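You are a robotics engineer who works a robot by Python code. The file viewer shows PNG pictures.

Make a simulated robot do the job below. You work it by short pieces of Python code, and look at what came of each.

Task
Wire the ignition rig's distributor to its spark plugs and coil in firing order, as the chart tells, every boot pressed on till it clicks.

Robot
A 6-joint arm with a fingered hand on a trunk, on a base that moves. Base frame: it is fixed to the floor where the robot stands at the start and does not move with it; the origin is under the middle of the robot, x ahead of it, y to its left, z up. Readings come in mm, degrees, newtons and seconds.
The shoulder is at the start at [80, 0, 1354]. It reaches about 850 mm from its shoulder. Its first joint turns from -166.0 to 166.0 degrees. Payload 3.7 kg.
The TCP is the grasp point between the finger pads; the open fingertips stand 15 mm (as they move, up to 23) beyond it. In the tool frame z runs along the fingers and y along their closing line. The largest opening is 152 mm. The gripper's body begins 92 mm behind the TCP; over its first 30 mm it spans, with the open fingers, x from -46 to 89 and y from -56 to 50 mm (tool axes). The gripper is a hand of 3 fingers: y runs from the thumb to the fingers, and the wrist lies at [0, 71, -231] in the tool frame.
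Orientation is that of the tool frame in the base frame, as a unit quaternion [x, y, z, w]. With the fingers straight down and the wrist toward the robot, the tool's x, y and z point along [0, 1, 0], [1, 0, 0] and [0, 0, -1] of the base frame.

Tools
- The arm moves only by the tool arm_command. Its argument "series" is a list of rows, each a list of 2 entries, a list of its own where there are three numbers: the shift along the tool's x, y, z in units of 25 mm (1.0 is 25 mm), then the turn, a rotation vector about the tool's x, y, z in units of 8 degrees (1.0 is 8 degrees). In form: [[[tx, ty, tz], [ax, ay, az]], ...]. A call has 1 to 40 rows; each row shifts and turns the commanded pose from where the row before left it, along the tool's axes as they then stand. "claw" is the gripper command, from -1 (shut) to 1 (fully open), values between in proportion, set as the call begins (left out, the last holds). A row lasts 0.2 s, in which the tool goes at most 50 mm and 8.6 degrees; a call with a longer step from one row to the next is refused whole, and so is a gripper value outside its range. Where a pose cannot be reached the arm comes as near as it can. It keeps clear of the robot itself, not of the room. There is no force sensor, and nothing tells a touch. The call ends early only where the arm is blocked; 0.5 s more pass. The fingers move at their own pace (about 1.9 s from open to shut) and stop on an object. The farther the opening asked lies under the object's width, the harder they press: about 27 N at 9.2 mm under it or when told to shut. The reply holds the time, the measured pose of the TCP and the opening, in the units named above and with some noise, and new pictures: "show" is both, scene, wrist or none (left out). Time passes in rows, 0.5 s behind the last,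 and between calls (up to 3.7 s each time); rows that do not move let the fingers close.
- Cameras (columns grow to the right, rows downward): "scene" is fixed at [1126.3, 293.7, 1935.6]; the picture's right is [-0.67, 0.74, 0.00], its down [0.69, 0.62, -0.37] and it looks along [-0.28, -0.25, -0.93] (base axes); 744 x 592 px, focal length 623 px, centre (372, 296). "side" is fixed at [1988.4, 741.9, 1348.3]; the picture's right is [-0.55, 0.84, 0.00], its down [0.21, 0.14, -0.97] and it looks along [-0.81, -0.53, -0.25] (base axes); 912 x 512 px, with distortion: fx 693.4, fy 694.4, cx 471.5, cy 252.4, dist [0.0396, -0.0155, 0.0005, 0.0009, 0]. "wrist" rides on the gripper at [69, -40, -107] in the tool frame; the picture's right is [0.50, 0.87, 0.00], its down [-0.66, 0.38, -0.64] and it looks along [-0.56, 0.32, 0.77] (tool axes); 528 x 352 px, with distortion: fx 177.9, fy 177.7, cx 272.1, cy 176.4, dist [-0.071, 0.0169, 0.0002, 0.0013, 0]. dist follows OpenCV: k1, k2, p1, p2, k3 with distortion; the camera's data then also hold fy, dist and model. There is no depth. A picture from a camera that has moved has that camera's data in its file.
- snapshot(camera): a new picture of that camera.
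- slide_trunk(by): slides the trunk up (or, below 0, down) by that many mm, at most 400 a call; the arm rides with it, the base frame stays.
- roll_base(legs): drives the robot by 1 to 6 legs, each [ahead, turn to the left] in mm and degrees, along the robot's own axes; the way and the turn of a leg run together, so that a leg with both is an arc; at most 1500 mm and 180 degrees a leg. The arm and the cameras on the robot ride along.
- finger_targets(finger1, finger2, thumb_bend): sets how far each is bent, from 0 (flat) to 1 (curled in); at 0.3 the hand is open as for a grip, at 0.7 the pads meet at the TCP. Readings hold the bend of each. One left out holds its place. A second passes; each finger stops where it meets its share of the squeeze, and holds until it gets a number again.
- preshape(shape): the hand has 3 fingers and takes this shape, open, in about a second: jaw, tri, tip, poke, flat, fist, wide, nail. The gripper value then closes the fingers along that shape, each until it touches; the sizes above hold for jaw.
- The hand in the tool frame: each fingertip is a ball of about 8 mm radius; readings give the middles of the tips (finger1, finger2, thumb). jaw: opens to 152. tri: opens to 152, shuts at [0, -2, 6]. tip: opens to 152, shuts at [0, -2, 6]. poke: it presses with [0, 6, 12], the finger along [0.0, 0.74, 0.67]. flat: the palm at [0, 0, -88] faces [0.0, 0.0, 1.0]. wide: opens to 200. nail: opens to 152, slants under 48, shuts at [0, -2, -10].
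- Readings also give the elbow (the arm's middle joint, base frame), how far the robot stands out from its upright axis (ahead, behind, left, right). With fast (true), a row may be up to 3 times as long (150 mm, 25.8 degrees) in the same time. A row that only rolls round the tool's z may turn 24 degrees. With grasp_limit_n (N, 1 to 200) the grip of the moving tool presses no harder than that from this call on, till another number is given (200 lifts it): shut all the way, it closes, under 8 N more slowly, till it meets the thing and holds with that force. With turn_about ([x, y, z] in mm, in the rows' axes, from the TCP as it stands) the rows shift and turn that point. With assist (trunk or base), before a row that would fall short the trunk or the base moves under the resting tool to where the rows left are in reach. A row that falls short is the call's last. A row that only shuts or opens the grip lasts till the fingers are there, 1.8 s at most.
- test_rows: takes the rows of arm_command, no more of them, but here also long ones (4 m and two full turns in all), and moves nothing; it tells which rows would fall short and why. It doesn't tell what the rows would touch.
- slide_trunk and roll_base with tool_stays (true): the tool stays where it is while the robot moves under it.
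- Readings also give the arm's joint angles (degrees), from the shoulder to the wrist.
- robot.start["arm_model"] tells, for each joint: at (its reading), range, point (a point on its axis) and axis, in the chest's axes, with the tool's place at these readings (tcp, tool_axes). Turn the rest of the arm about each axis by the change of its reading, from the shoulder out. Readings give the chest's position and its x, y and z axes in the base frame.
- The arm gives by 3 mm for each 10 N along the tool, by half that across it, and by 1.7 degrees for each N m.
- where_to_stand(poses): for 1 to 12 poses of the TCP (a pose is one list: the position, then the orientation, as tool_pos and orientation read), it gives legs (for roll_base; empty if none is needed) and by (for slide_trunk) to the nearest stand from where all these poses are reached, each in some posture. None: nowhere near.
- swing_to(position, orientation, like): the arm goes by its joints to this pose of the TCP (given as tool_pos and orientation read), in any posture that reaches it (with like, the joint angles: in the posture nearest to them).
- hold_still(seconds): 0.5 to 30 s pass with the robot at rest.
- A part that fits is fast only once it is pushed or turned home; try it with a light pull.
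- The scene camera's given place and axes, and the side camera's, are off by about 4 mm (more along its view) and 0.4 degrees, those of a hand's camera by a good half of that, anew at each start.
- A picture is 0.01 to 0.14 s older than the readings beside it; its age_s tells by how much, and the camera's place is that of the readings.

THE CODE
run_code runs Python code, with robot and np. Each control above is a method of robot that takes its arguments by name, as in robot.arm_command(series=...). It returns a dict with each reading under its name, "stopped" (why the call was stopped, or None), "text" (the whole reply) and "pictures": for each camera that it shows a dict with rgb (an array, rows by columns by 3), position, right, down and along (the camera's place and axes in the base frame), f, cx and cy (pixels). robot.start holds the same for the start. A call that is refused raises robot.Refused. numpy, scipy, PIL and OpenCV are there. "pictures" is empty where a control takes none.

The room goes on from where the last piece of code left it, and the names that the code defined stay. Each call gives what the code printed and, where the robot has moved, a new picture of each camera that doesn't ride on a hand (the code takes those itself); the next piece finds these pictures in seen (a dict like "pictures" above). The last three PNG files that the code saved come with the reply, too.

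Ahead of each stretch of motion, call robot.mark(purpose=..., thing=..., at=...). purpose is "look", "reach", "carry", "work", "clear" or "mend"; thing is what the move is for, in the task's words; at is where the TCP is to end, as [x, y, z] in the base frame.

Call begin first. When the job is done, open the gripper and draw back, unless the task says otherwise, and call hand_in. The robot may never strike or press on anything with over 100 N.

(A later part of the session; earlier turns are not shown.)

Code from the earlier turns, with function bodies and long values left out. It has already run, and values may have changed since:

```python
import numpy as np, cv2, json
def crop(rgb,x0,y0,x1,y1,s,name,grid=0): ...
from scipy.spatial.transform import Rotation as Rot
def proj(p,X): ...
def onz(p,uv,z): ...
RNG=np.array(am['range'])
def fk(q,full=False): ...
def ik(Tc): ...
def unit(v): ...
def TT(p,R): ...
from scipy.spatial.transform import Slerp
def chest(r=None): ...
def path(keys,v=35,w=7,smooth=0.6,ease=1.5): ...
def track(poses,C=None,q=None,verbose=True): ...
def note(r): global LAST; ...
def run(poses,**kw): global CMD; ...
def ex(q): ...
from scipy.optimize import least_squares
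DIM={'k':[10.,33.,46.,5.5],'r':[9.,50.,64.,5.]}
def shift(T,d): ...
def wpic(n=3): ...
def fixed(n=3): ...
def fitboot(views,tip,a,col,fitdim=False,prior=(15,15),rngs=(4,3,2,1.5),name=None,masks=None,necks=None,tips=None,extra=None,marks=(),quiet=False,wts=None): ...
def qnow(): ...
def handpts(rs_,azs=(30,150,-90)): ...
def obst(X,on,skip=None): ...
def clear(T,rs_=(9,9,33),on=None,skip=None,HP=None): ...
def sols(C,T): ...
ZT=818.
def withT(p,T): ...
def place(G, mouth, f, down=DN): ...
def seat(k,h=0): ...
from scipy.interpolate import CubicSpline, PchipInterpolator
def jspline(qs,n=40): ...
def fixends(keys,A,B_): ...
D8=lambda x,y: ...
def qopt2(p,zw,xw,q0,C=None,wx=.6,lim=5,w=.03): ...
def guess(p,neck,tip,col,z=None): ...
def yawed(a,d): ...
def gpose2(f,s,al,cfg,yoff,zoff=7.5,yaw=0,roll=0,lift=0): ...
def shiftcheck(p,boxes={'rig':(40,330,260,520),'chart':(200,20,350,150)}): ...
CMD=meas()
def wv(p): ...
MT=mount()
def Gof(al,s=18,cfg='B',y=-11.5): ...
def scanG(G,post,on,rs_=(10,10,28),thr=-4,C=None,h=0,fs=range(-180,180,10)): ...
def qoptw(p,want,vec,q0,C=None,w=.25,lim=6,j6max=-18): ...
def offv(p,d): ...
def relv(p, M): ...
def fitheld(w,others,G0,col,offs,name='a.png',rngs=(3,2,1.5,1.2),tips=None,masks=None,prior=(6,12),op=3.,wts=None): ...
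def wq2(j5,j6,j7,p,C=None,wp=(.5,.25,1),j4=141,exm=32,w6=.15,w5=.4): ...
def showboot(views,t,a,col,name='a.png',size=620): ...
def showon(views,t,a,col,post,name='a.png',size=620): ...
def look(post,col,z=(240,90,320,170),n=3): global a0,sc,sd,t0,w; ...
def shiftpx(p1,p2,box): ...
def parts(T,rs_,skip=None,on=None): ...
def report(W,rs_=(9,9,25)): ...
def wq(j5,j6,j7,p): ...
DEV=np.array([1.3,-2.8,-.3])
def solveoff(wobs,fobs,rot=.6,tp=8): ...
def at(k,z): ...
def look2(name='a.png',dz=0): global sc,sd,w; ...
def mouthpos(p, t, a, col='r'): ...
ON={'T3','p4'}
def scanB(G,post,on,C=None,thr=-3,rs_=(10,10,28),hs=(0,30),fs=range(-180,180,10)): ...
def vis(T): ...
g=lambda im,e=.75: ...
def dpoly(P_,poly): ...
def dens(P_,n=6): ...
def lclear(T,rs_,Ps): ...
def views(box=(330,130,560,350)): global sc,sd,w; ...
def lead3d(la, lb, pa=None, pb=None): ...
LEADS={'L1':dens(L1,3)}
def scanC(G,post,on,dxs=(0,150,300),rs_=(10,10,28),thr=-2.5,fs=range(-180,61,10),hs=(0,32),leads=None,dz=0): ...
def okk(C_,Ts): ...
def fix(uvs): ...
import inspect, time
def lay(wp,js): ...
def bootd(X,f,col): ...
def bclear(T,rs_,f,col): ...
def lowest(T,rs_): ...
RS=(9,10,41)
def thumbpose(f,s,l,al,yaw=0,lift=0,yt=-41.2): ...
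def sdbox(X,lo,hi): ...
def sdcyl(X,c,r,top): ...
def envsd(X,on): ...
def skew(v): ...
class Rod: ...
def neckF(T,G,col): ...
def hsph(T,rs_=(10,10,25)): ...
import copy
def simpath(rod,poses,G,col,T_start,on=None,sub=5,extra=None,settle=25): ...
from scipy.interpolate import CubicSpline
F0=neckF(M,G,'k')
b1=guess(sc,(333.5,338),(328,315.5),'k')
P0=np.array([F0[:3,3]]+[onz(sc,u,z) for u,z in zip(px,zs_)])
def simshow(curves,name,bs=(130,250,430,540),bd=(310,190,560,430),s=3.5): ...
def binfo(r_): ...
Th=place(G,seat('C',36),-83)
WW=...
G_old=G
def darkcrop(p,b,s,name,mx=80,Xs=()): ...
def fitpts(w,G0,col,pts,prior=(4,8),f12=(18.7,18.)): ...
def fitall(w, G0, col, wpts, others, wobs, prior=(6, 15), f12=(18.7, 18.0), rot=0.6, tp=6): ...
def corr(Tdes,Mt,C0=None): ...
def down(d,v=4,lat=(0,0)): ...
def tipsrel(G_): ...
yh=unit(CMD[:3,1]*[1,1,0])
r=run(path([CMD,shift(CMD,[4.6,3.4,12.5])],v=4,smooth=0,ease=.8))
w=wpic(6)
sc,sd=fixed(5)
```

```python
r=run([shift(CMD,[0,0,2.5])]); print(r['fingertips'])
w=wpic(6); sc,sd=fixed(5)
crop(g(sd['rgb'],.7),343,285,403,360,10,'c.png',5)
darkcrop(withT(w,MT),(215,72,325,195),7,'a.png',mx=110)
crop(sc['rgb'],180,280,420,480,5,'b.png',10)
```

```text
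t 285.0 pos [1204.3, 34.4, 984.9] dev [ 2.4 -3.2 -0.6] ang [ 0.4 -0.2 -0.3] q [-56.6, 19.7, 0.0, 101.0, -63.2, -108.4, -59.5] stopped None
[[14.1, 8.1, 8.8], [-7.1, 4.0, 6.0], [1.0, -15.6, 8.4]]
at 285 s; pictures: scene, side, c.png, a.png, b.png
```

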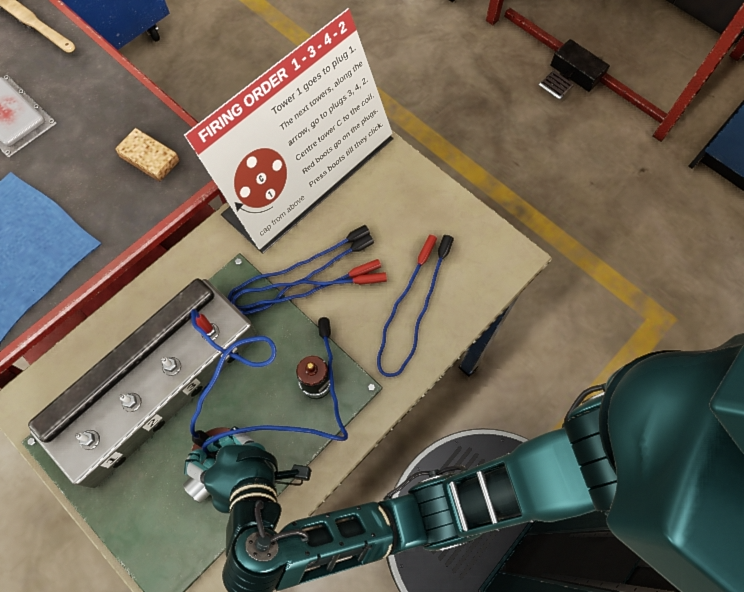

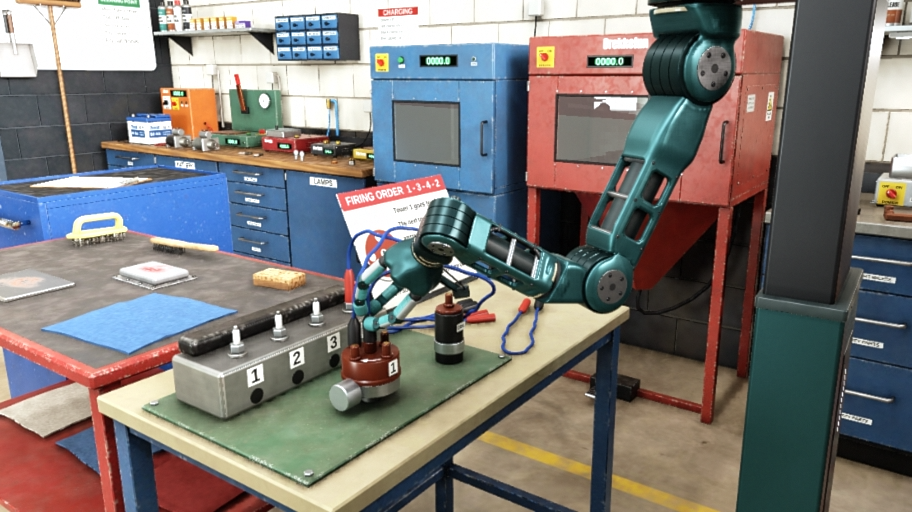

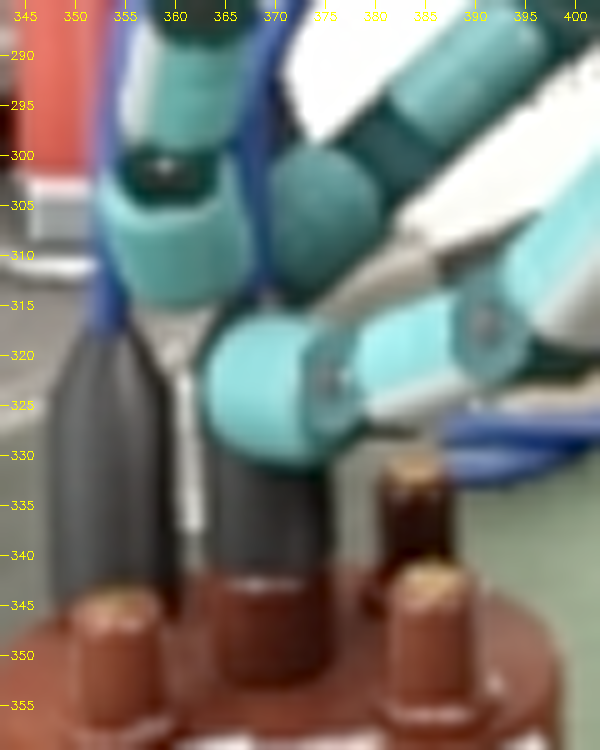

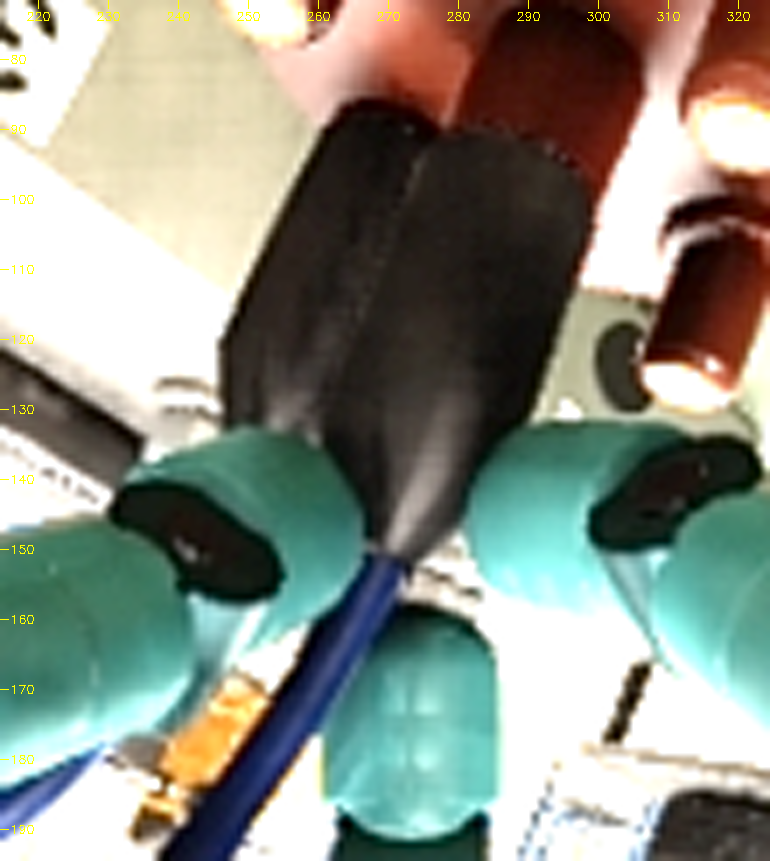

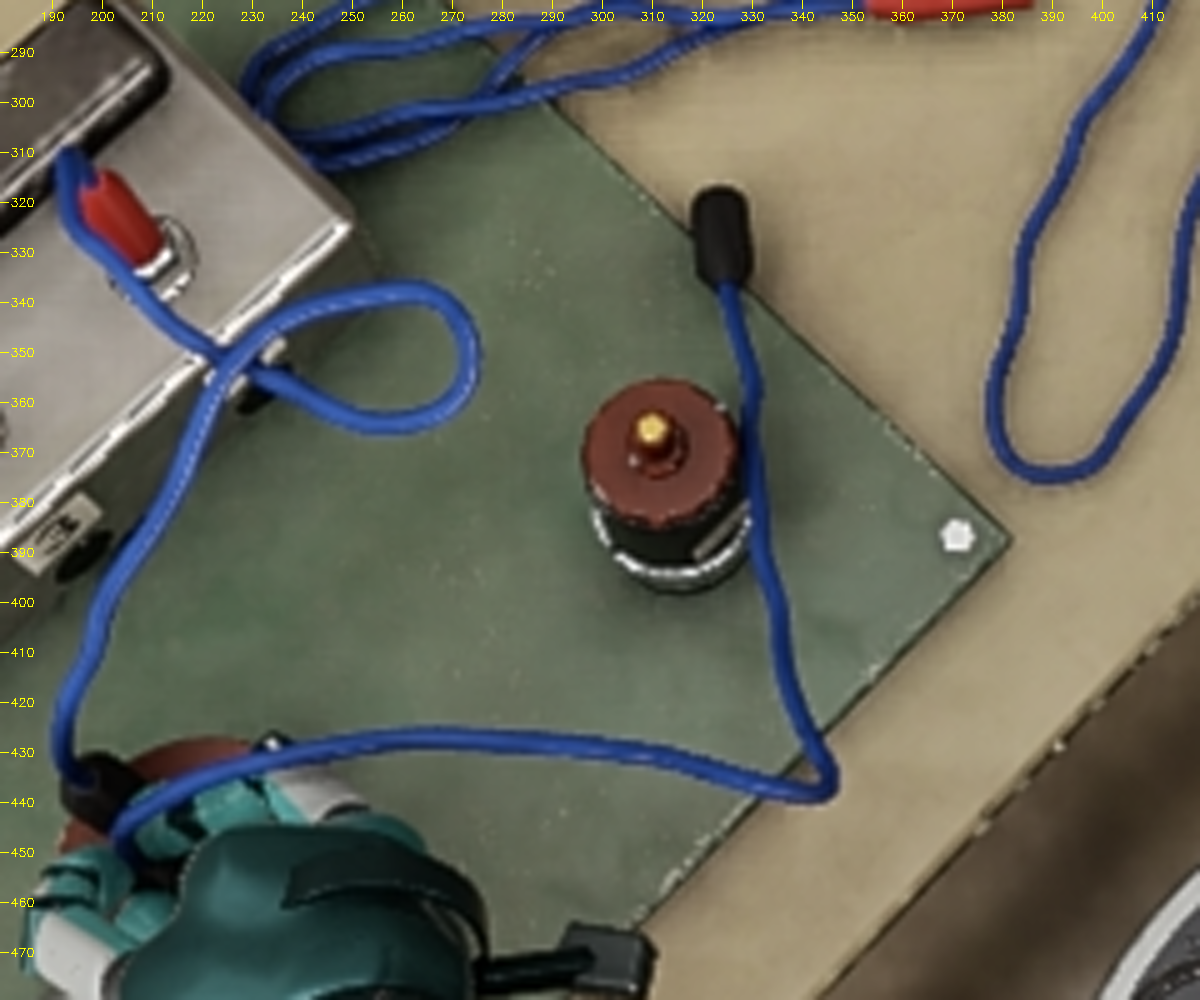

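```python
ON=ON|{'C'}
crop(sd['rgb'],350,230,530,370,7,'a.png',10)
crop(g(sc['rgb'],.6),305,305,345,350,18,'b.png',5)
```

```text
at 285 s; pictures: a.png, b.png
```

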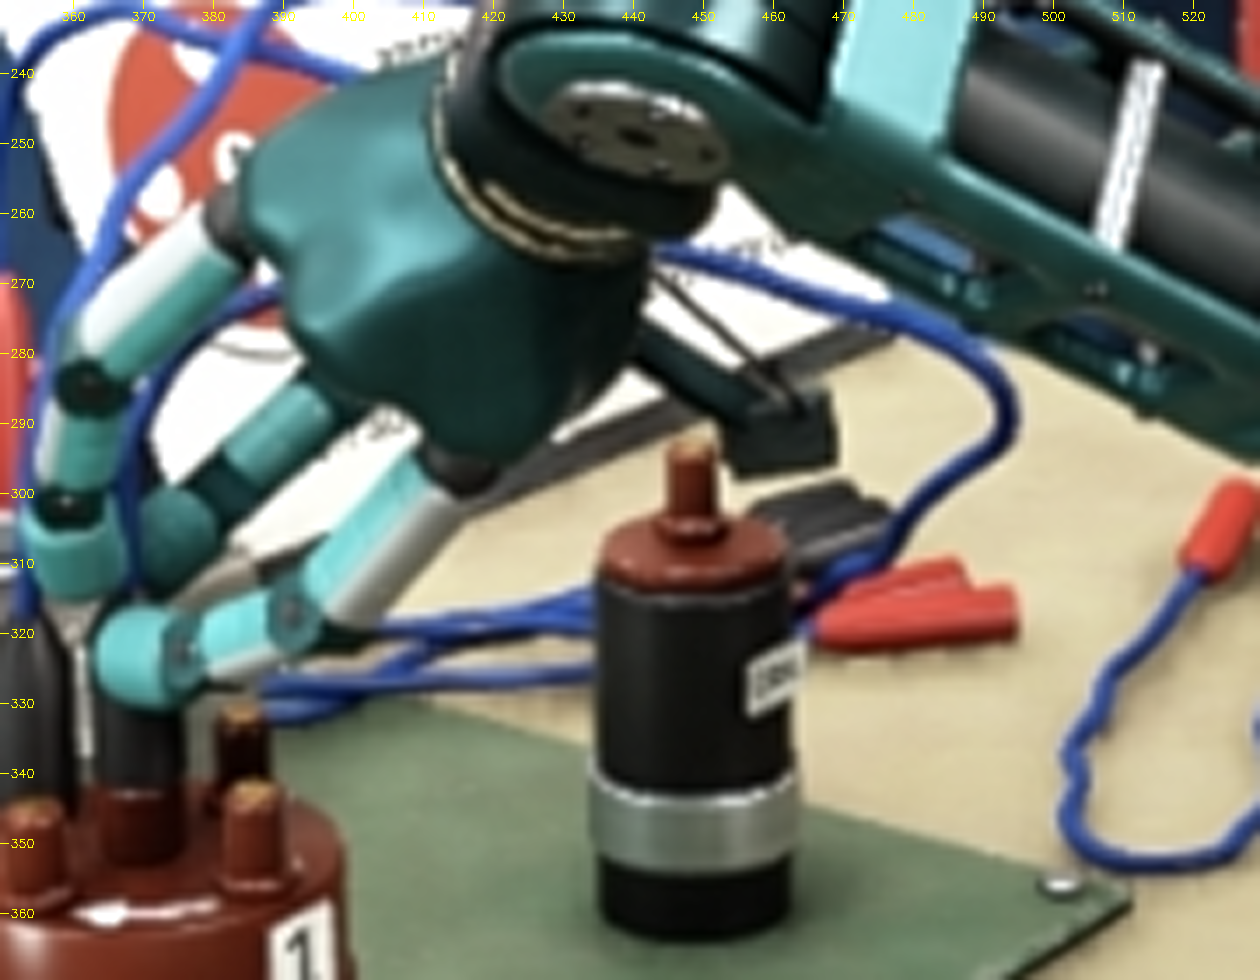

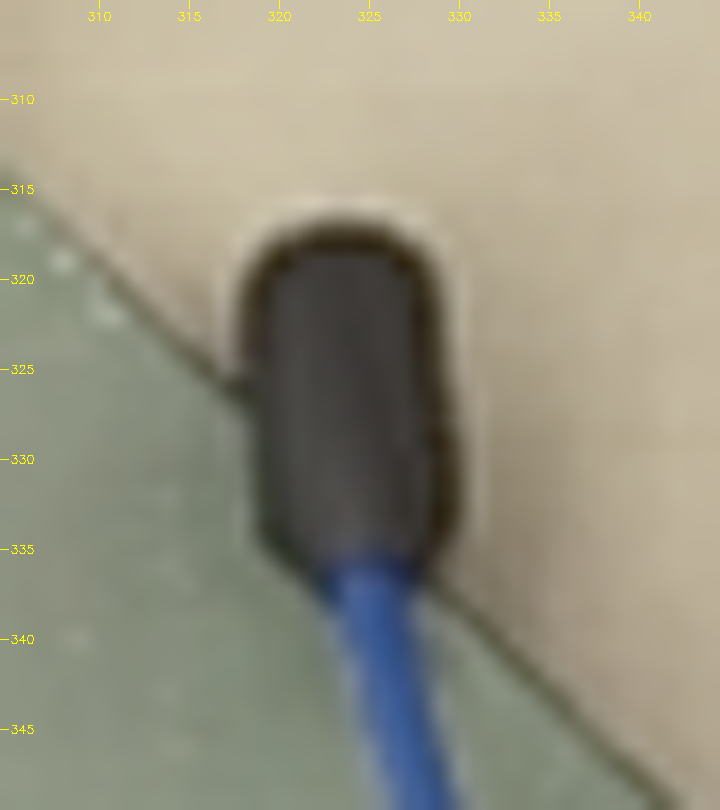

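```python
la=[(209,451),(204,447),(207,442),(216,437),(232,432),(250,429),(268,427.5),(290,429),(312,431),(325,435),(338,438),(345,438),(345.5,433),(340,424),(336,412),(334,398),(331,384),(329.5,370),(329.5,358),(327,347),(325,337)]
lb=[(369,313),(368,300),(370,287),(375,279),(385,272),(400,266),(420,263.5),(445,265),(460,269),(477,275),(488,280),(493,287),(492,293),(485,298),(479,304),(475,309),(468,312),(463,317),(458,321),(454,325)]
L2=lead3d(la,lb)
kb=fitboot([sc],onz(sc,(323.5,321),827),unit([-.56,-.58,-.55]),'k',prior=(6,20),extra=lambda t,a:(t[2]-ZT-11.2*np.sqrt(1-a[2]**2))*2,necks={0:(325,336.5)},name='a.png')
print(kb[0]-kb[1]*46.1,proj(sd,kb[0]-kb[1]*46.1))
for s,al in [(20,30),(22,22),(24,15),(22,38)]:
    T=gpose2(kb,s,al,'B',-13.5); print(s,al,T[:3,3],T[:3,2]*100,lowest(T,RS),parts(T,RS),lclear(T,RS,L2[:-8]),[q.round().tolist() for q in sols(chest(),T)])
```

```text
length 503 [[1199, 27, 982], [1175, 38, 1037], [1148, 57, 1047], [1124, 77, 1048], [1103, 100, 1044], [1083, 123, 1036], [1066, 150, 1025], [1045, 164, 998], [1028, 129, 963], [1003, 95, 935], [976, 59, 909], [945, 23, 881]]
tip [904.1 -33.1 827.3] az 231.3 el -33.8 a [-52.  -64.8 -55.6] [(54, 0.12)]
[928.1  -3.2 852.9] [451.  330.5]
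20 30 [903.7 -12.1 845.9] [  4.1   5.2 -99.8] [13.4, 14.5, 5.9] {'f1': (13.4, 'table'), 'f2': (14.5, 'table'), 'th': (5.9, 'table'), 'palm': (55.7, 'coilbody'), 'wrist': (114.5, 'coilbody'), 'cam': (113.1, 'block')} 54.1 [[10.0, 19.0, 0.0, 86.0, 36.0, -87.0, 124.0]]
22 22 [904.1 -11.6 846.8] [ 12.8  16.  -97.9] [13.4, 16.7, 7.0] {'f1': (13.4, 'table'), 'f2': (16.7, 'table'), 'th': (7.0, 'table'), 'palm': (68.5, 'coilbody'), 'wrist': (129.7, 'coilbody'), 'cam': (104.6, 'table')} 58.2 [[12.0, 24.0, 0.0, 78.0, 40.0, -90.0, 126.0]]
24 15 [904.6 -11.  847.7] [ 20.2  25.1 -94.7] [13.5, 18.8, 8.0] {'f1': (13.5, 'table'), 'f2': (18.8, 'table'), 'th': (8.0, 'table'), 'palm': (79.5, 'coilbody'), 'wrist': (142.6, 'coilbody'), 'cam': (93.3, 'table')} 62.4 [[14.0, 28.0, 0.0, 69.0, 43.0, -92.0, 126.0]]
22 38 [905.4 -10.  847. ] [ -4.6  -5.7 -99.7] [15.6, 14.4, 7.0] {'f1': (15.6, 'table'), 'f2': (14.4, 'table'), 'th': (7.0, 'table'), 'palm': (41.4, 'coilbody'), 'wrist': (97.4, 'coil'), 'cam': (107.8, 'block')} 45.7 [[8.0, 14.0, 0.0, 94.0, 31.0, -82.0, 123.0]]
at 285 s; pictures: a.png
```

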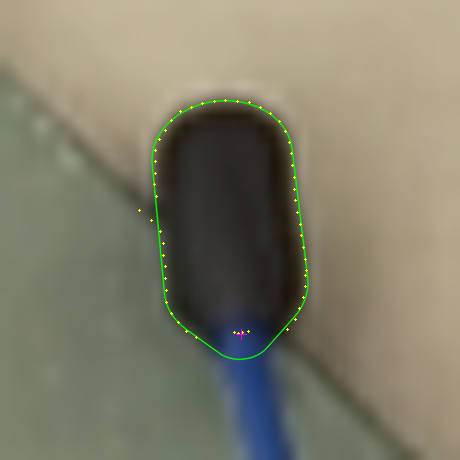

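```python
M_old=F0@np.linalg.inv(neckF(np.eye(4),G_old,'k'))
ks=jspline(WW,60); ks=fixends(ks,M_old,Th); plc=path(ks,v=45,w=10,smooth=.3)+path([Th,place(G_old,seat('C'),-78)],v=15)
def cdist(X,Y): return np.sqrt(np.mean(np.linalg.norm(X[:,None]-dens(Y)[None],axis=2).min(1)**2))
sc_=500/534.6; P0s=P0.copy(); 
far=np.array([1043,228.]); dirn=unit([.62,.79,0]); tt=np.clip((P0-P0[0])@dirn/240,0,1); P0s=P0-np.outer(tt,dirn)*15
t_=time.time(); cal_res=[]
for p_ in [dict(EI=1400,GJ=1000,ty=40),dict(EI=2500,GJ=1800,ty=40),dict(EI=2500,GJ=1800,ty=22),dict(EI=5000,GJ=3500,ty=40),dict(EI=2500,GJ=600,ty=30),dict(EI=5000,GJ=3500,ty=25)]:
    rod=Rod(P0s,F0,b1[1],**p_); r_,o=simpath(rod,plc,G_old,'k',M_old,on={'T3','p4'},sub=4,settle=40); cal_res.append((p_,r_,o)); print(p_,round(rod.L),binfo(r_),'rms',round(cdist(L2,o[-1]),1),round(time.time()-t_))
simshow([o[-1] for _,_,o in cal_res],'a.png',s=2.5)
```

```text
{'EI': 1400, 'GJ': 1000, 'ty': 40} 505 mouth [905. -47. 827.] az 239 el -32 rms 18.8 6
{'EI': 2500, 'GJ': 1800, 'ty': 40} 505 mouth [1038.   -7.  834.] az 229 el -78 rms 94.9 11
{'EI': 2500, 'GJ': 1800, 'ty': 22} 505 mouth [905. -46. 829.] az 237 el -27 rms 41.5 16
{'EI': 5000, 'GJ': 3500, 'ty': 40} 505 mouth [944.  46. 839.] az 168 el -74 rms 76.8 22
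{'EI': 2500, 'GJ': 600, 'ty': 30} 505 mouth [939. -48. 835.] az 226 el -48 rms 59.8 27
{'EI': 5000, 'GJ': 3500, 'ty': 25} 505 mouth [909. -36. 832.] az 229 el -46 rms 54.9 32
at 285 s; pictures: a.png
```

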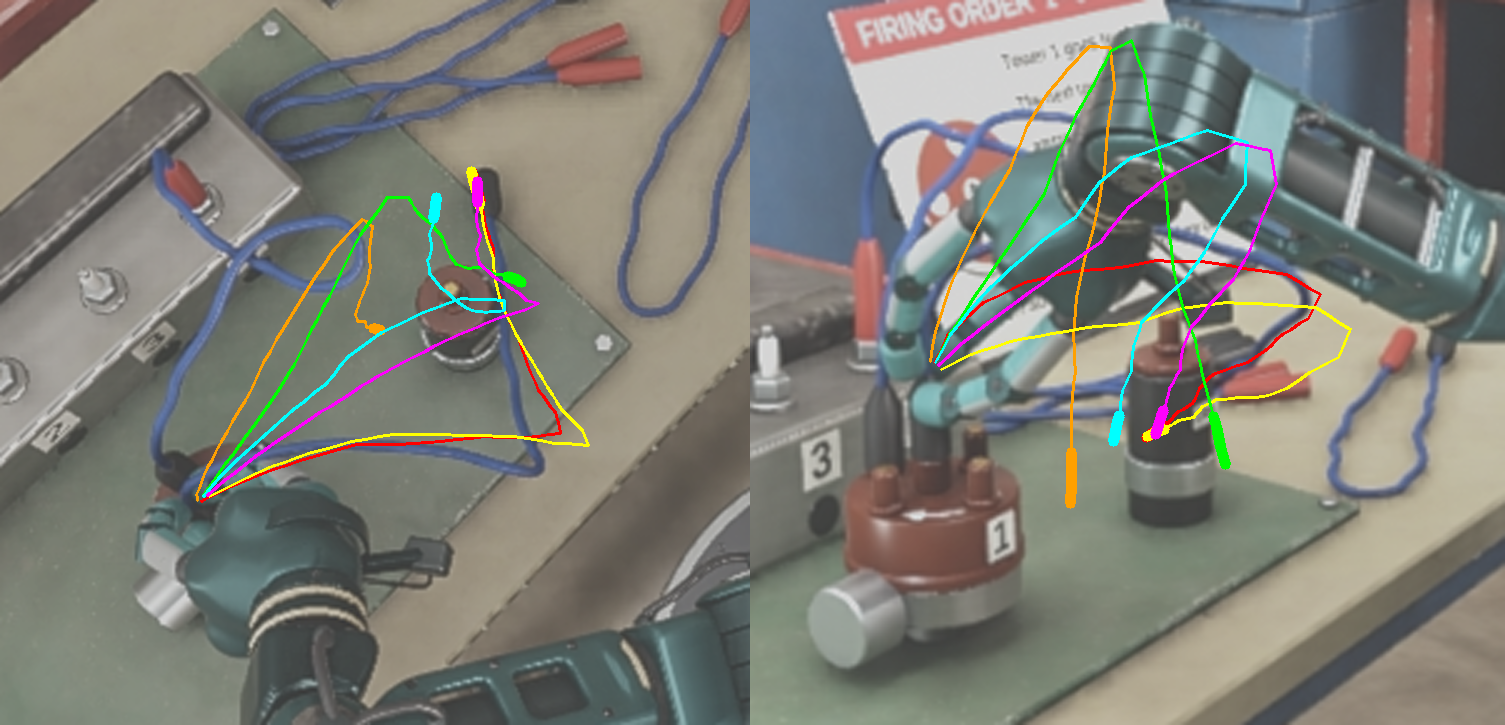

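```python
def step2(s,F,on,sph=None,it=12,c=4e-5,kc=.6,tgt=None):
    J0,X0=s.geo(); R0=s.R.copy(); s.F=F.copy(); n1=s.n+1
    for _ in range(it):
        J,X=s.geo(); A=-skew(X[:,None]-J[None])*s.mask[:,:,None,None]; A=A.transpose(0,2,1,3).reshape(len(X),3,3*n1)
        e=s.err(); H=np.zeros((3*n1,3*n1)); b=-np.einsum('nij,nj->ni',s.R,e*s.K).ravel()
        for j in range(n1): H[3*j:3*j+3,3*j:3*j+3]=(s.R[j]*s.K)@s.R[j].T
        Af=A.reshape(-1,3*n1); b+=Af.T@(np.c_[np.zeros((len(X),2)),-s.wt]-c*(X-X0)).ravel(); H+=(c+1.5e-5)*Af.T@Af
        if tgt is not None:
            An=(-skew(J[-1]-J)).transpose(1,0,2).reshape(3,-1); H+=.3*An.T@An; b+=.3*An.T@(tgt[:3,3]-J[-1])
            Ar=np.tile(np.eye(3),n1); H+=1500*Ar.T@Ar; b+=1500*Ar.T@Rot.from_matrix(tgt[:3,:3]@s.R[-1].T).as_rotvec()
        cs=[]; mx_i=len(X)-(6 if tgt is not None else 0)
        for d,N in envsd(X,on):
            for i in np.nonzero(d-s.rad<.3)[0]:
                if 1<i<mx_i: cs.append((i,s.rad[i]-d[i],N[i],s.mu))
        if sph is not None and len(sph):
            V_=X[:,None]-sph[None,:,:3]; D=np.linalg.norm(V_,axis=2); P=s.rad[:,None]+sph[None,:,3]-D; k=P.argmax(1)
            for i in np.nonzero(P.max(1)>-.3)[0]:
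                if 1<i<mx_i: cs.append((i,P[i,k[i]],V_[i,k[i]]/D[i,k[i]],0))
        s.nc=sum(1 for c_ in cs if c_[3]==0 and c_[1]>0)
        for i,p,N,mu in cs:
            a=N@A[i]; p_=min(p,2.); wgt=kc if p>0 else kc*.02; H+=wgt*np.outer(a,a); b+=a*wgt*(p_ if p>0 else 0)
            if p>0 and mu:
                rv=-N*s.rad[i]; k=s.seg[i]; dx=X[i]-X0[i]+rv-R0[k]@s.R[k].T@rv; Pt=np.eye(3)-np.outer(N,N); dx=Pt@dx
                At=Pt@(A[i]+np.kron(s.mask[i],-skew(rv))); ww=mu*min(kc*p,.3)/max(np.linalg.norm(dx),.15); H+=ww*At.T@At; b-=ww*At.T@dx
        D=np.linalg.norm(X[:,None]-X[None],axis=2); P=s.rad[:,None]+s.rad[None]+1.5-D
        for i,j in zip(*np.nonzero((P>0)&s.far)):
            N=(X[i]-X[j])/D[i,j]; a=N@(A[i]-A[j]); H+=.3*np.outer(a,a); b+=a*.3*min(P[i,j],2)
        dl=np.linalg.solve(H,b); mx=np.abs(Af@dl).max(); dl=dl.reshape(-1,3)*min(1,3/max(mx,1e-9))
        s.R=Rot.from_rotvec(np.cumsum(dl,0)).as_matrix()@s.R
        e=s.err(); m=np.linalg.norm(e*s.K,axis=1); ex_=np.maximum(0,1-s.ty/np.maximum(m,1e-9)); s.rest=s.rest@Rot.from_rotvec(e*ex_[:,None]*.5).as_matrix()
    return np.abs(s.geo()[1]-X0).max()
Rod.step=step2
def leadsph(skip=()):
    L_=[dens(v) for k,v in LEADS.items() if k not in skip]; X=np.vstack(L_); return np.c_[X,np.full(len(X),3.5)]
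def sim2(rod,poses,G2,T_start,on,sub=4,skip=(),settle=40):
    # second boot carried by the hand; the model's boot is first eased onto the real grip pose
    rod=copy.deepcopy(rod); ex_=leadsph(skip); col=rod.col; t,a=G2; out=[]; touch=[]
    aw=T_start[:3,:3]@a; ax=np.cross(rod.R[-1][:,0],aw); R1=Rot.from_rotvec(unit(ax)*np.arctan2(np.linalg.norm(ax),rod.R[-1][:,0]@aw)).as_matrix()@rod.R[-1]
    tg=TT(T_start[:3,:3]@(t-a*DIM[col][2])+T_start[:3,3],R1); rel=np.linalg.inv(T_start)@tg
    for _ in range(10): rod.step(rod.F,on,ex_,it=5,tgt=tg)
    out.append(rod.geo()[1]); Tp_=T_start
    for T in poses:
        sl=Slerp([0,1],Rot.from_matrix([Tp_[:3,:3],T[:3,:3]]))
        for t in np.arange(1,sub+1)/sub:
            Ti=TT(Tp_[:3,3]*(1-t)+T[:3,3]*t,sl(t).as_matrix()); rod.step(rod.F,on,np.vstack([hsph(Ti),ex_]),it=6,tgt=Ti@rel)
        Tp_=T; out.append(rod.geo()[1]); touch.append(rod.nc)
    for _ in range(settle):
        if rod.step(rod.F,on,np.vstack([hsph(T),ex_]),it=4,tgt=T@rel)<.3: break
    out.append(rod.geo()[1]); rod.held=copy.deepcopy(rod)
    for _ in range(settle):
        if rod.step(rod.F,on,ex_,it=4,tgt=T@rel)<.3: break
    out.append(rod.geo()[1]); rod.tgt=T@rel; print('touch',''.join(str(min(9,x)) for x in touch),'end moment',np.linalg.norm(rod.err()[-1]*rod.K).round(1)); return rod,out
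cal_res=[]
for p_ in [dict(EI=1550,GJ=1100,ty=80),dict(EI=1300,GJ=1000,ty=80),dict(EI=1550,GJ=1800,ty=80),dict(EI=1700,GJ=1200,ty=80,wb=.16),dict(EI=1100,GJ=800,ty=80,wb=.06)]:
    rod=Rod(P0s,F0,b1[1],**p_); r_,o=simpath(rod,plc,G_old,'k',M_old,on={'T3','p4'},sub=4,settle=40); cal_res.append((p_,r_,o)); print(p_,round(rod.L),binfo(r_),'rms',round(cdist(L2,o[-1]),1))
simshow([o[-1] for _,_,o in cal_res],'a.png',s=2.5)
```

```text
{'EI': 1550, 'GJ': 1100, 'ty': 80} 505 mouth [927. -50. 835.] az 251 el -34 rms 21.0
{'EI': 1300, 'GJ': 1000, 'ty': 80} 505 mouth [925. -50. 836.] az 250 el -25 rms 22.5
{'EI': 1550, 'GJ': 1800, 'ty': 80} 505 mouth [929. -50. 835.] az 252 el -34 rms 21.3
{'EI': 1700, 'GJ': 1200, 'ty': 80, 'wb': 0.16} 505 mouth [927. -49. 835.] az 251 el -36 rms 26.8
{'EI': 1100, 'GJ': 800, 'ty': 80, 'wb': 0.06} 505 mouth [920. -49. 836.] az 247 el -20 rms 36.0
at 285 s; pictures: a.png
```

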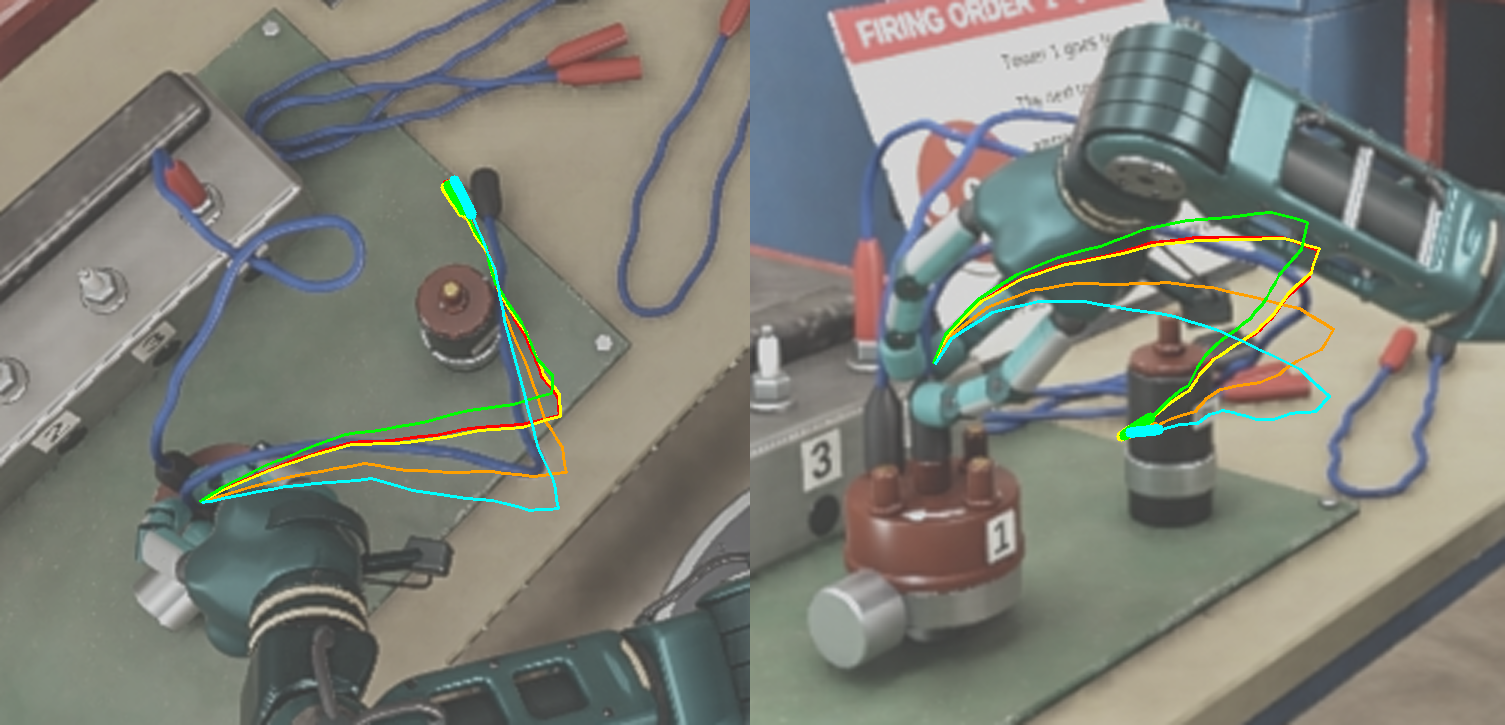

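```python
RP=dict(EI=1450,GJ=1000,ty=45)
rodC,o=simpath(Rod(P0s,F0,b1[1],**RP),plc,G_old,'k',M_old,on={'T3','p4'},sub=4,settle=40); print(binfo(rodC),cdist(L2,o[-1]))
G2=Gof(30,22,'B',-12.5); Tg=gpose2(kb,22,30,'B',-12.5); qg=sols(chest(),Tg)[0]
cands={}
for hd in (-100,-85,-20):
    Th=place(G2,seat('coil',34),hd); Ts=place(G2,seat('coil',0),hd); s_=ik(np.linalg.inv(chest())@Th); print(hd,[q.round().tolist() for q in s_])
    if not s_: continue
    qh_=s_[0]; mid=lambda t,p: wq2(*(qg*(1-t)+qh_*t)[4:7],p)
    WW=[qg,mid(.08,(900,-18,900)),mid(.45,(925,-5,975)),mid(.8,(975,35,1012)),qh_]
    ks=fixends(jspline(WW,60),Tg,Th); pl=path(ks,v=32,w=8,smooth=.3); track(pl,q=qg); print(min(clear(T,(10,10,25)) for T in pl),min(lclear(T,(10,10,25),LEADS['L1']) for T in pl))
    r_,o=sim2(rodC,pl+path([Th,Ts],v=15),G2,Tg,ON|{'coil'}); cands[hd]=(r_,o,pl)
    Gk=Gof(35,22,'B',-12.5); print({(k,f_):lclear(place(Gk,seat(k,h),f_),(10,10,30),o[-1][3:-6]) for k,f_,h in [('T4',-50,0),('T4',-60,30),('T4',-100,0),('T4',-100,30),('T1',-70,0),('T1',-100,30)]},'top',o[-1][o[-1][:,2].argmax()],'ymax',o[-1][o[-1][:,1].argmax()])
simshow([v[1][-1] for v in cands.values()],'a.png',s=2.5)
```

```text
mouth [926. -50. 836.] az 251 el -31 17.69055999048838
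-100 [[-47.0, 1.0, 0.0, 119.0, -75.0, -111.0, -45.0]]
rows 30 maxstep 7.0 minmarg 4.1 end [ -47.2    0.6    0.   119.3  -75.4 -110.9  -45.1]
(-0.9, 'coilbody', 'th') 26.2
touch 0000000000000000133234342436535344 end moment 14.4
{('T4', -50): 24.9, ('T4', -60): 6.2, ('T4', -100): -11.5, ('T1', -70): 51.3, ('T1', -100): 29.5} top [1117.6  -45.8 1173.4] ymax [998.7  41.9 940.2]
-85 [[-43.0, -8.0, 0.0, 129.0, -67.0, -95.0, -51.0]]
rows 32 maxstep 6.7 minmarg 13.3 end [-42.8  -8.4   0.  128.7 -66.9 -95.1 -51.1]
(-0.6, 'coilbody', 'th') 28.1
touch 000000000000000012333333366754444444 end moment 14.9
{('T4', -50): 25.0, ('T4', -60): 6.3, ('T4', -100): -11.4, ('T1', -70): 51.4, ('T1', -100): 29.6} top [1131.1  -29.4 1169.1] ymax [998.7  41.9 940.2]
-20 [[18.0, -6.0, 0.0, 127.0, 44.0, -67.0, -150.0]]
rows 37 maxstep 8.8 minmarg 20.3 end [  18.2   -6.3    0.   126.7   43.6  -67.4 -150.4]
(9.6, 'coilbody', 'th') 54.5
touch 00000000000000000000122222222111111111100 end moment 21.1
{('T4', -50): -2.1, ('T4', -60): -7.9, ('T4', -100): 3.6, ('T1', -70): 41.2, ('T1', -100): 32.1} top [ 977.9   23.3 1023.6] ymax [1009.2   80.8  937.6]
at 285 s; pictures: a.png
```

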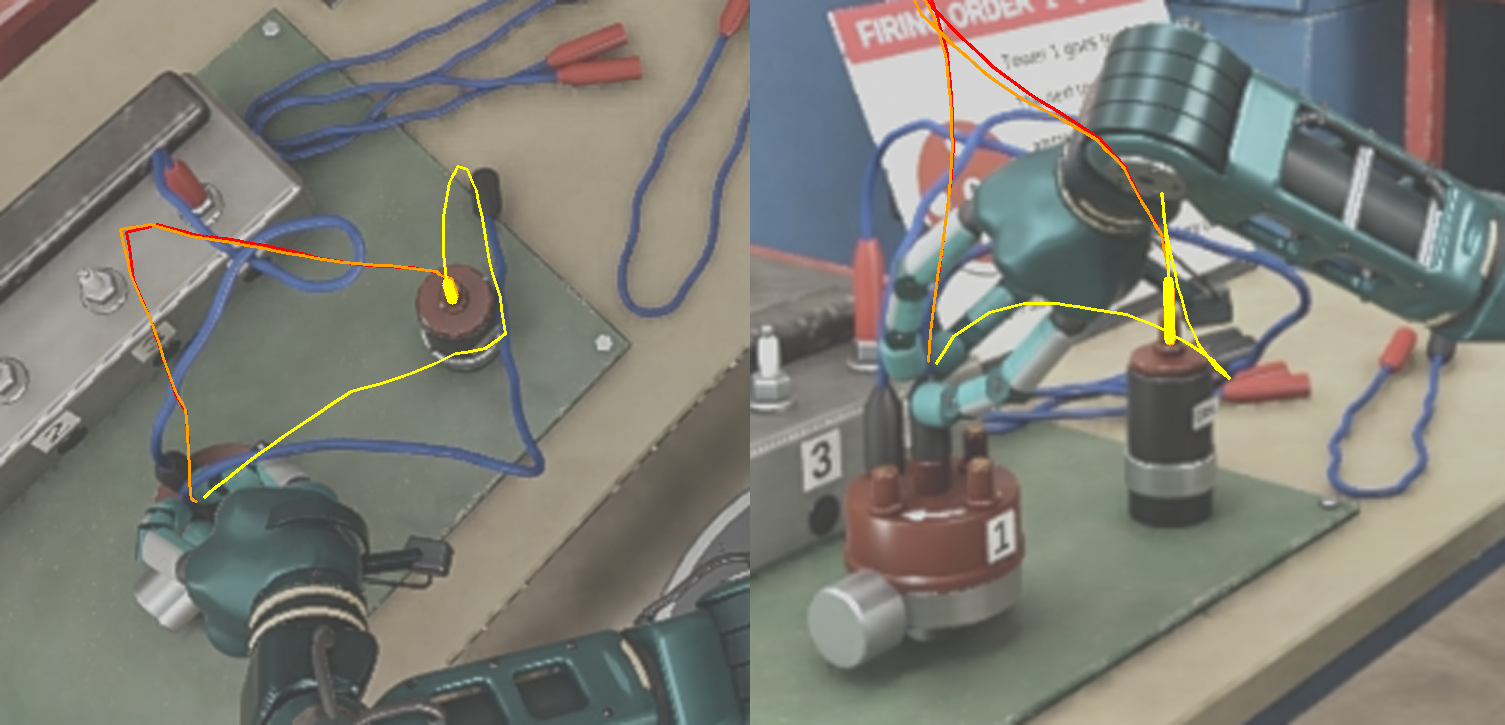

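```python
Tp=gpose2(kb,22,30,'B',-13.5,lift=50); qp=sols(chest(),Tp)[0]; print(qnow(),qp)
def evalp(pl,rs_,Ls,q=None,on=None):
    ok,ms,qs=track(pl,q=q); c=[clear(T,rs_,on=on) for T in pl]; print('clear',[int(x[0]) for x in c],min(c)); 
    for k,L_ in Ls.items(): print(k,[int(min(99,lclear(T,rs_,L_))) for T in pl])
    print('ex',round(min(ex(q) for q in qs))); return ok,ms,qs
WW=[qnow(),wq2(-64,-106,-58,(1213,68,995)),wq2(-60,-107,-48,(1212,92,1045)),wq2(-45,-108,-15,(1160,85,1100)),wq2(-20,-108,40,(1060,70,1095)),wq2(10,-102,90,(965,30,1020)),wq2(30,-96,118,(912,-5,935)),qp]
for q in WW: T=chest()@fk(q); print(q,T[:3,3],T[:3,2]*100)
ks=fixends(jspline(WW,80),CMD,shift(Tp,-DEV)); pl=path(ks,v=35,w=7.5,smooth=.3)
evalp(pl,RS,{'L1':LEADS['L1'],'L2':dens(L2)});
```

```text
[ -56.6   19.7    0.   101.   -63.2 -108.4  -59.5] [ 10.2  20.6   0.   95.   36.  -94.9 130.5]
[ -56.6   19.7    0.   101.   -63.2 -108.4  -59.5] [1203.1   33.   984.7] [ 15.6 -68.4 -71.3]
[ -61.7   13.5    0.   110.1  -64.  -106.   -58. ] [1213.   68.  995.] [ 26.8 -71.3 -64.8]
[ -63.9    8.5    0.   125.1  -60.  -107.   -48. ] [1212.   92. 1045.] [ 43.  -76.3 -48.3]
[ -57.7    1.8    0.   140.7  -45.  -108.   -15. ] [1160.   85. 1100.] [ 42.2 -88.7 -18.8]
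[ -49.4    0.3    0.   141.   -33.9 -108.    40. ] [1061.6   55.1 1094.3] [-12.4 -98.3 -13.3]
[ -15.9    2.3    0.   139.7   10.  -102.    90. ] [ 965.   30. 1020.] [-32.  -69.  -64.9]
[  4.8  12.7   0.  114.4  30.  -96.  118. ] [912.  -5. 935.] [-14.5 -23.9 -96. ]
[ 10.2  20.6   0.   95.   36.  -94.9 130.5] [904.8 -10.8 897. ] [  4.1   5.2 -99.8]
rows 37 maxstep 7.9 minmarg 5.3 end [ 10.4  20.2   0.   95.6  36.1 -95.3 130.5]
clear [11, 29, 40, 52, 63, 72, 80, 88, 94, 97, 99, 104, 109, 115, 122, 118, 110, 100, 89, 78, 68, 58, 50, 43, 39, 36, 34, 31, 29, 30, 33, 36, 40, 47, 54, 54, 54] (11.6, 'C', 'f2')
L1 [37, 56, 67, 74, 78, 81, 83, 84, 84, 83, 79, 71, 62, 54, 46, 38, 33, 29, 27, 18, 15, 17, 20, 27, 36, 46, 42, 37, 25, 25, 38, 45, 58, 72, 85, 96, 99]
L2 [6, 11, 10, 13, 14, 13, 11, 10, 8, 5, 1, -2, -5, -7, -7, -5, -3, -1, 0, 3, 8, 13, 19, 24, 31, 40, 51, 62, 75, 71, 64, 57, 49, 42, 34, 27, 24]
ex 100
at 285 s; pictures: none, as the robot has not moved
```

```python
from scipy.spatial import cKDTree
from scipy.sparse import lil_matrix
def q6(x): return np.array([x[0],x[1],0,x[2],x[3],x[4],x[5]])
def optpath(WW,rs_,Lpts,on=None,N=26,mo=22,ml=22,held=None,C=None,iters=25,zmin=None,ramp=5,pull=None):
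    C=chest() if C is None else C; on=ON if on is None else on; qs=np.array(WW); d=np.r_[0,np.cumsum(np.linalg.norm(np.diff(qs,axis=0),axis=1)**.7+8)]
    Q=np.delete(PchipInterpolator(d,qs)(np.linspace(0,d[-1],N)),2,axis=1); HP=handpts(rs_)[:,:4]; HP=np.vstack([HP[:57:2],HP[57:]])
    if held: t,a,col=held; HP=np.vstack([HP]+[[*(t-a*s),DIM[col][0]] for s in (8,DIM[col][1]-4)])
    tree=cKDTree(Lpts); lo,hi=np.delete(RNG[:,0],2)+6,np.delete(RNG[:,1],2)-6; lo[2]=22
    def ev(x):
        q=q6(x); T,ps,_=fk(q,True); T=C@T; ps=ps@C[:3,:3].T+C[:3,3]; X=HP[:,:3]@T[:3,:3].T+T[:3,3]; wr=T[:3,:3]@[0,71,-231]+T[:3,3]
        X=np.vstack([X,[ps[2]*(1-t)+wr*t for t in (0,.3,.6)]]); R_=np.r_[HP[:,3],50,45,45]
        do=np.min(list(obst(X,on).values()),0)-R_; dl=tree.query(X)[0]-R_-3.5; return T,do,dl,q
    E0=ev(Q[0]); E1=ev(Q[-1]); cache={}
    def blk(i,x):
        key=(i,x.tobytes())
        if key not in cache:
            T,do,dl,q=ev(x); m1=np.minimum(mo,np.minimum(E0[1]+ramp*i,E1[1]+ramp*(N-1-i))); m2=np.minimum(ml,np.minimum(E0[2]+ramp*i,E1[2]+ramp*(N-1-i)))
            cache[key]=(T[:3,3],np.r_[np.maximum(0,m1-do)*.25,np.maximum(0,m2-dl)*.2,np.maximum(0,lo-x),np.maximum(0,x-hi),max(0,34-ex(q))*.5,0 if pull is None else pull(i/(N-1),T)])
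        return cache[key]
    wj=np.array([1,.6,.5,1,1,1])/9
    def f(z):
        Z=np.vstack([Q[0],z.reshape(-1,6),Q[-1]]); Bk=[blk(i,x) for i,x in enumerate(Z)]; P=np.array([b_[0] for b_ in Bk]); U=np.hstack([P/30,Z*wj])
        d1=np.diff(U,axis=0); d2=np.diff(d1,axis=0)*4
        return np.concatenate([np.r_[Bk[i+1][1],d1[i],d2[i],d1[-1]*(i==N-3)] for i in range(N-2)])
    m=len(f(Q[1:-1].ravel()))//(N-2); S_=lil_matrix((m*(N-2),6*(N-2)))
    for i in range(N-2): S_[m*i:m*(i+1),6*max(0,i-1):6*min(N-2,i+2)]=1
    s=least_squares(f,Q[1:-1].ravel(),jac_sparsity=S_,max_nfev=iters,diff_step=None,tr_solver='lsmr',x_scale=3); Z=np.vstack([Q[0],s.x.reshape(-1,6),Q[-1]])
    cs=CubicSpline(np.arange(N),Z); return [C@fk(q6(cs(t))) for t in np.linspace(0,N-1,3*N)],Z
WW[3]=wq2(-45,-108,-15,(1165,80,1125)); WW[4]=wq2(-20,-108,40,(1060,60,1130))
t_=time.time(); ks,Z=optpath(WW,RS,np.vstack([LEADS['L1'],dens(L2)]),ml=24); print(time.time()-t_)
ks=fixends(ks,CMD,shift(Tp,-DEV)); pl=path(ks,v=35,w=7.5,smooth=.2)
evalp(pl,RS,{'L1':LEADS['L1'],'L2':dens(L2)}); print([T[:3,3].round().tolist() for T in pl[::3]])
```

```text
6.957190752029419
rows 36 maxstep 7.0 minmarg 5.2 end [ 10.4  20.2   0.   95.6  36.1 -95.3 130.5]
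clear [2, 8, 17, 29, 42, 49, 57, 67, 76, 86, 96, 105, 114, 124, 133, 141, 146, 148, 138, 126, 114, 102, 92, 81, 70, 60, 51, 44, 40, 40, 38, 40, 46, 51, 53, 54] (2.5, 'C', 'f2')
L1 [32, 41, 51, 59, 67, 74, 80, 85, 89, 93, 95, 97, 97, 90, 81, 72, 62, 51, 41, 31, 25, 27, 29, 29, 27, 27, 28, 22, 25, 27, 35, 49, 63, 79, 94, 99]
L2 [1, 7, 15, 21, 24, 26, 27, 26, 25, 24, 24, 25, 27, 27, 26, 25, 24, 23, 24, 29, 36, 43, 48, 50, 54, 61, 70, 80, 78, 69, 60, 53, 43, 34, 26, 24]
ex 98
[[1202.0, 41.0, 987.0], [1202.0, 69.0, 1009.0], [1196.0, 91.0, 1047.0], [1179.0, 102.0, 1089.0], [1144.0, 96.0, 1124.0], [1096.0, 82.0, 1142.0], [1040.0, 65.0, 1136.0], [985.0, 52.0, 1104.0], [949.0, 37.0, 1061.0], [926.0, 20.0, 1010.0], [914.0, 5.0, 956.0], [906.0, -6.0, 912.0]]
at 285 s; pictures: none, as the robot has not moved
```

```python
robot.mark(purpose="clear",thing="boot on tower C",at=[1202,69,1009])
r=robot.finger_targets(thumb_bend=0.54); note(r); print(r['fingertips'])
robot.mark(purpose="reach",thing="coil lead's second black boot",at=Tp[:3,3].round().tolist())
r=run(pl); print(r['fingertips'])
views((330,200,560,400)); crop(sc['rgb'],180,270,420,490,5,'a.png',10)
```

```text
t 286.7 pos [1205.1, 34.0, 986.2] dev [ 3.2 -3.6  0.7] ang [ 0.  -0.1 -0.4] q [-56.8, 19.7, 0.0, 101.0, -63.5, -108.3, -59.2] stopped None
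[[14.1, 8.1, 8.8], [-6.7, 4.0, 6.8], [0.5, -39.0, 6.1]]
t 294.7 pos [905.0, -10.6, 896.6] dev [ 1.6 -2.6 -0.7] ang [ 0.1 -0.2 -0.2] q [10.1, 20.8, 0.0, 94.7, 36.0, -94.7, 130.8] stopped None
[[14.1, 8.1, 8.8], [-6.7, 4.0, 6.8], [0.5, -39.0, 6.1]]
at 295 s; pictures: scene, side, c.png, b.png, a.png
```

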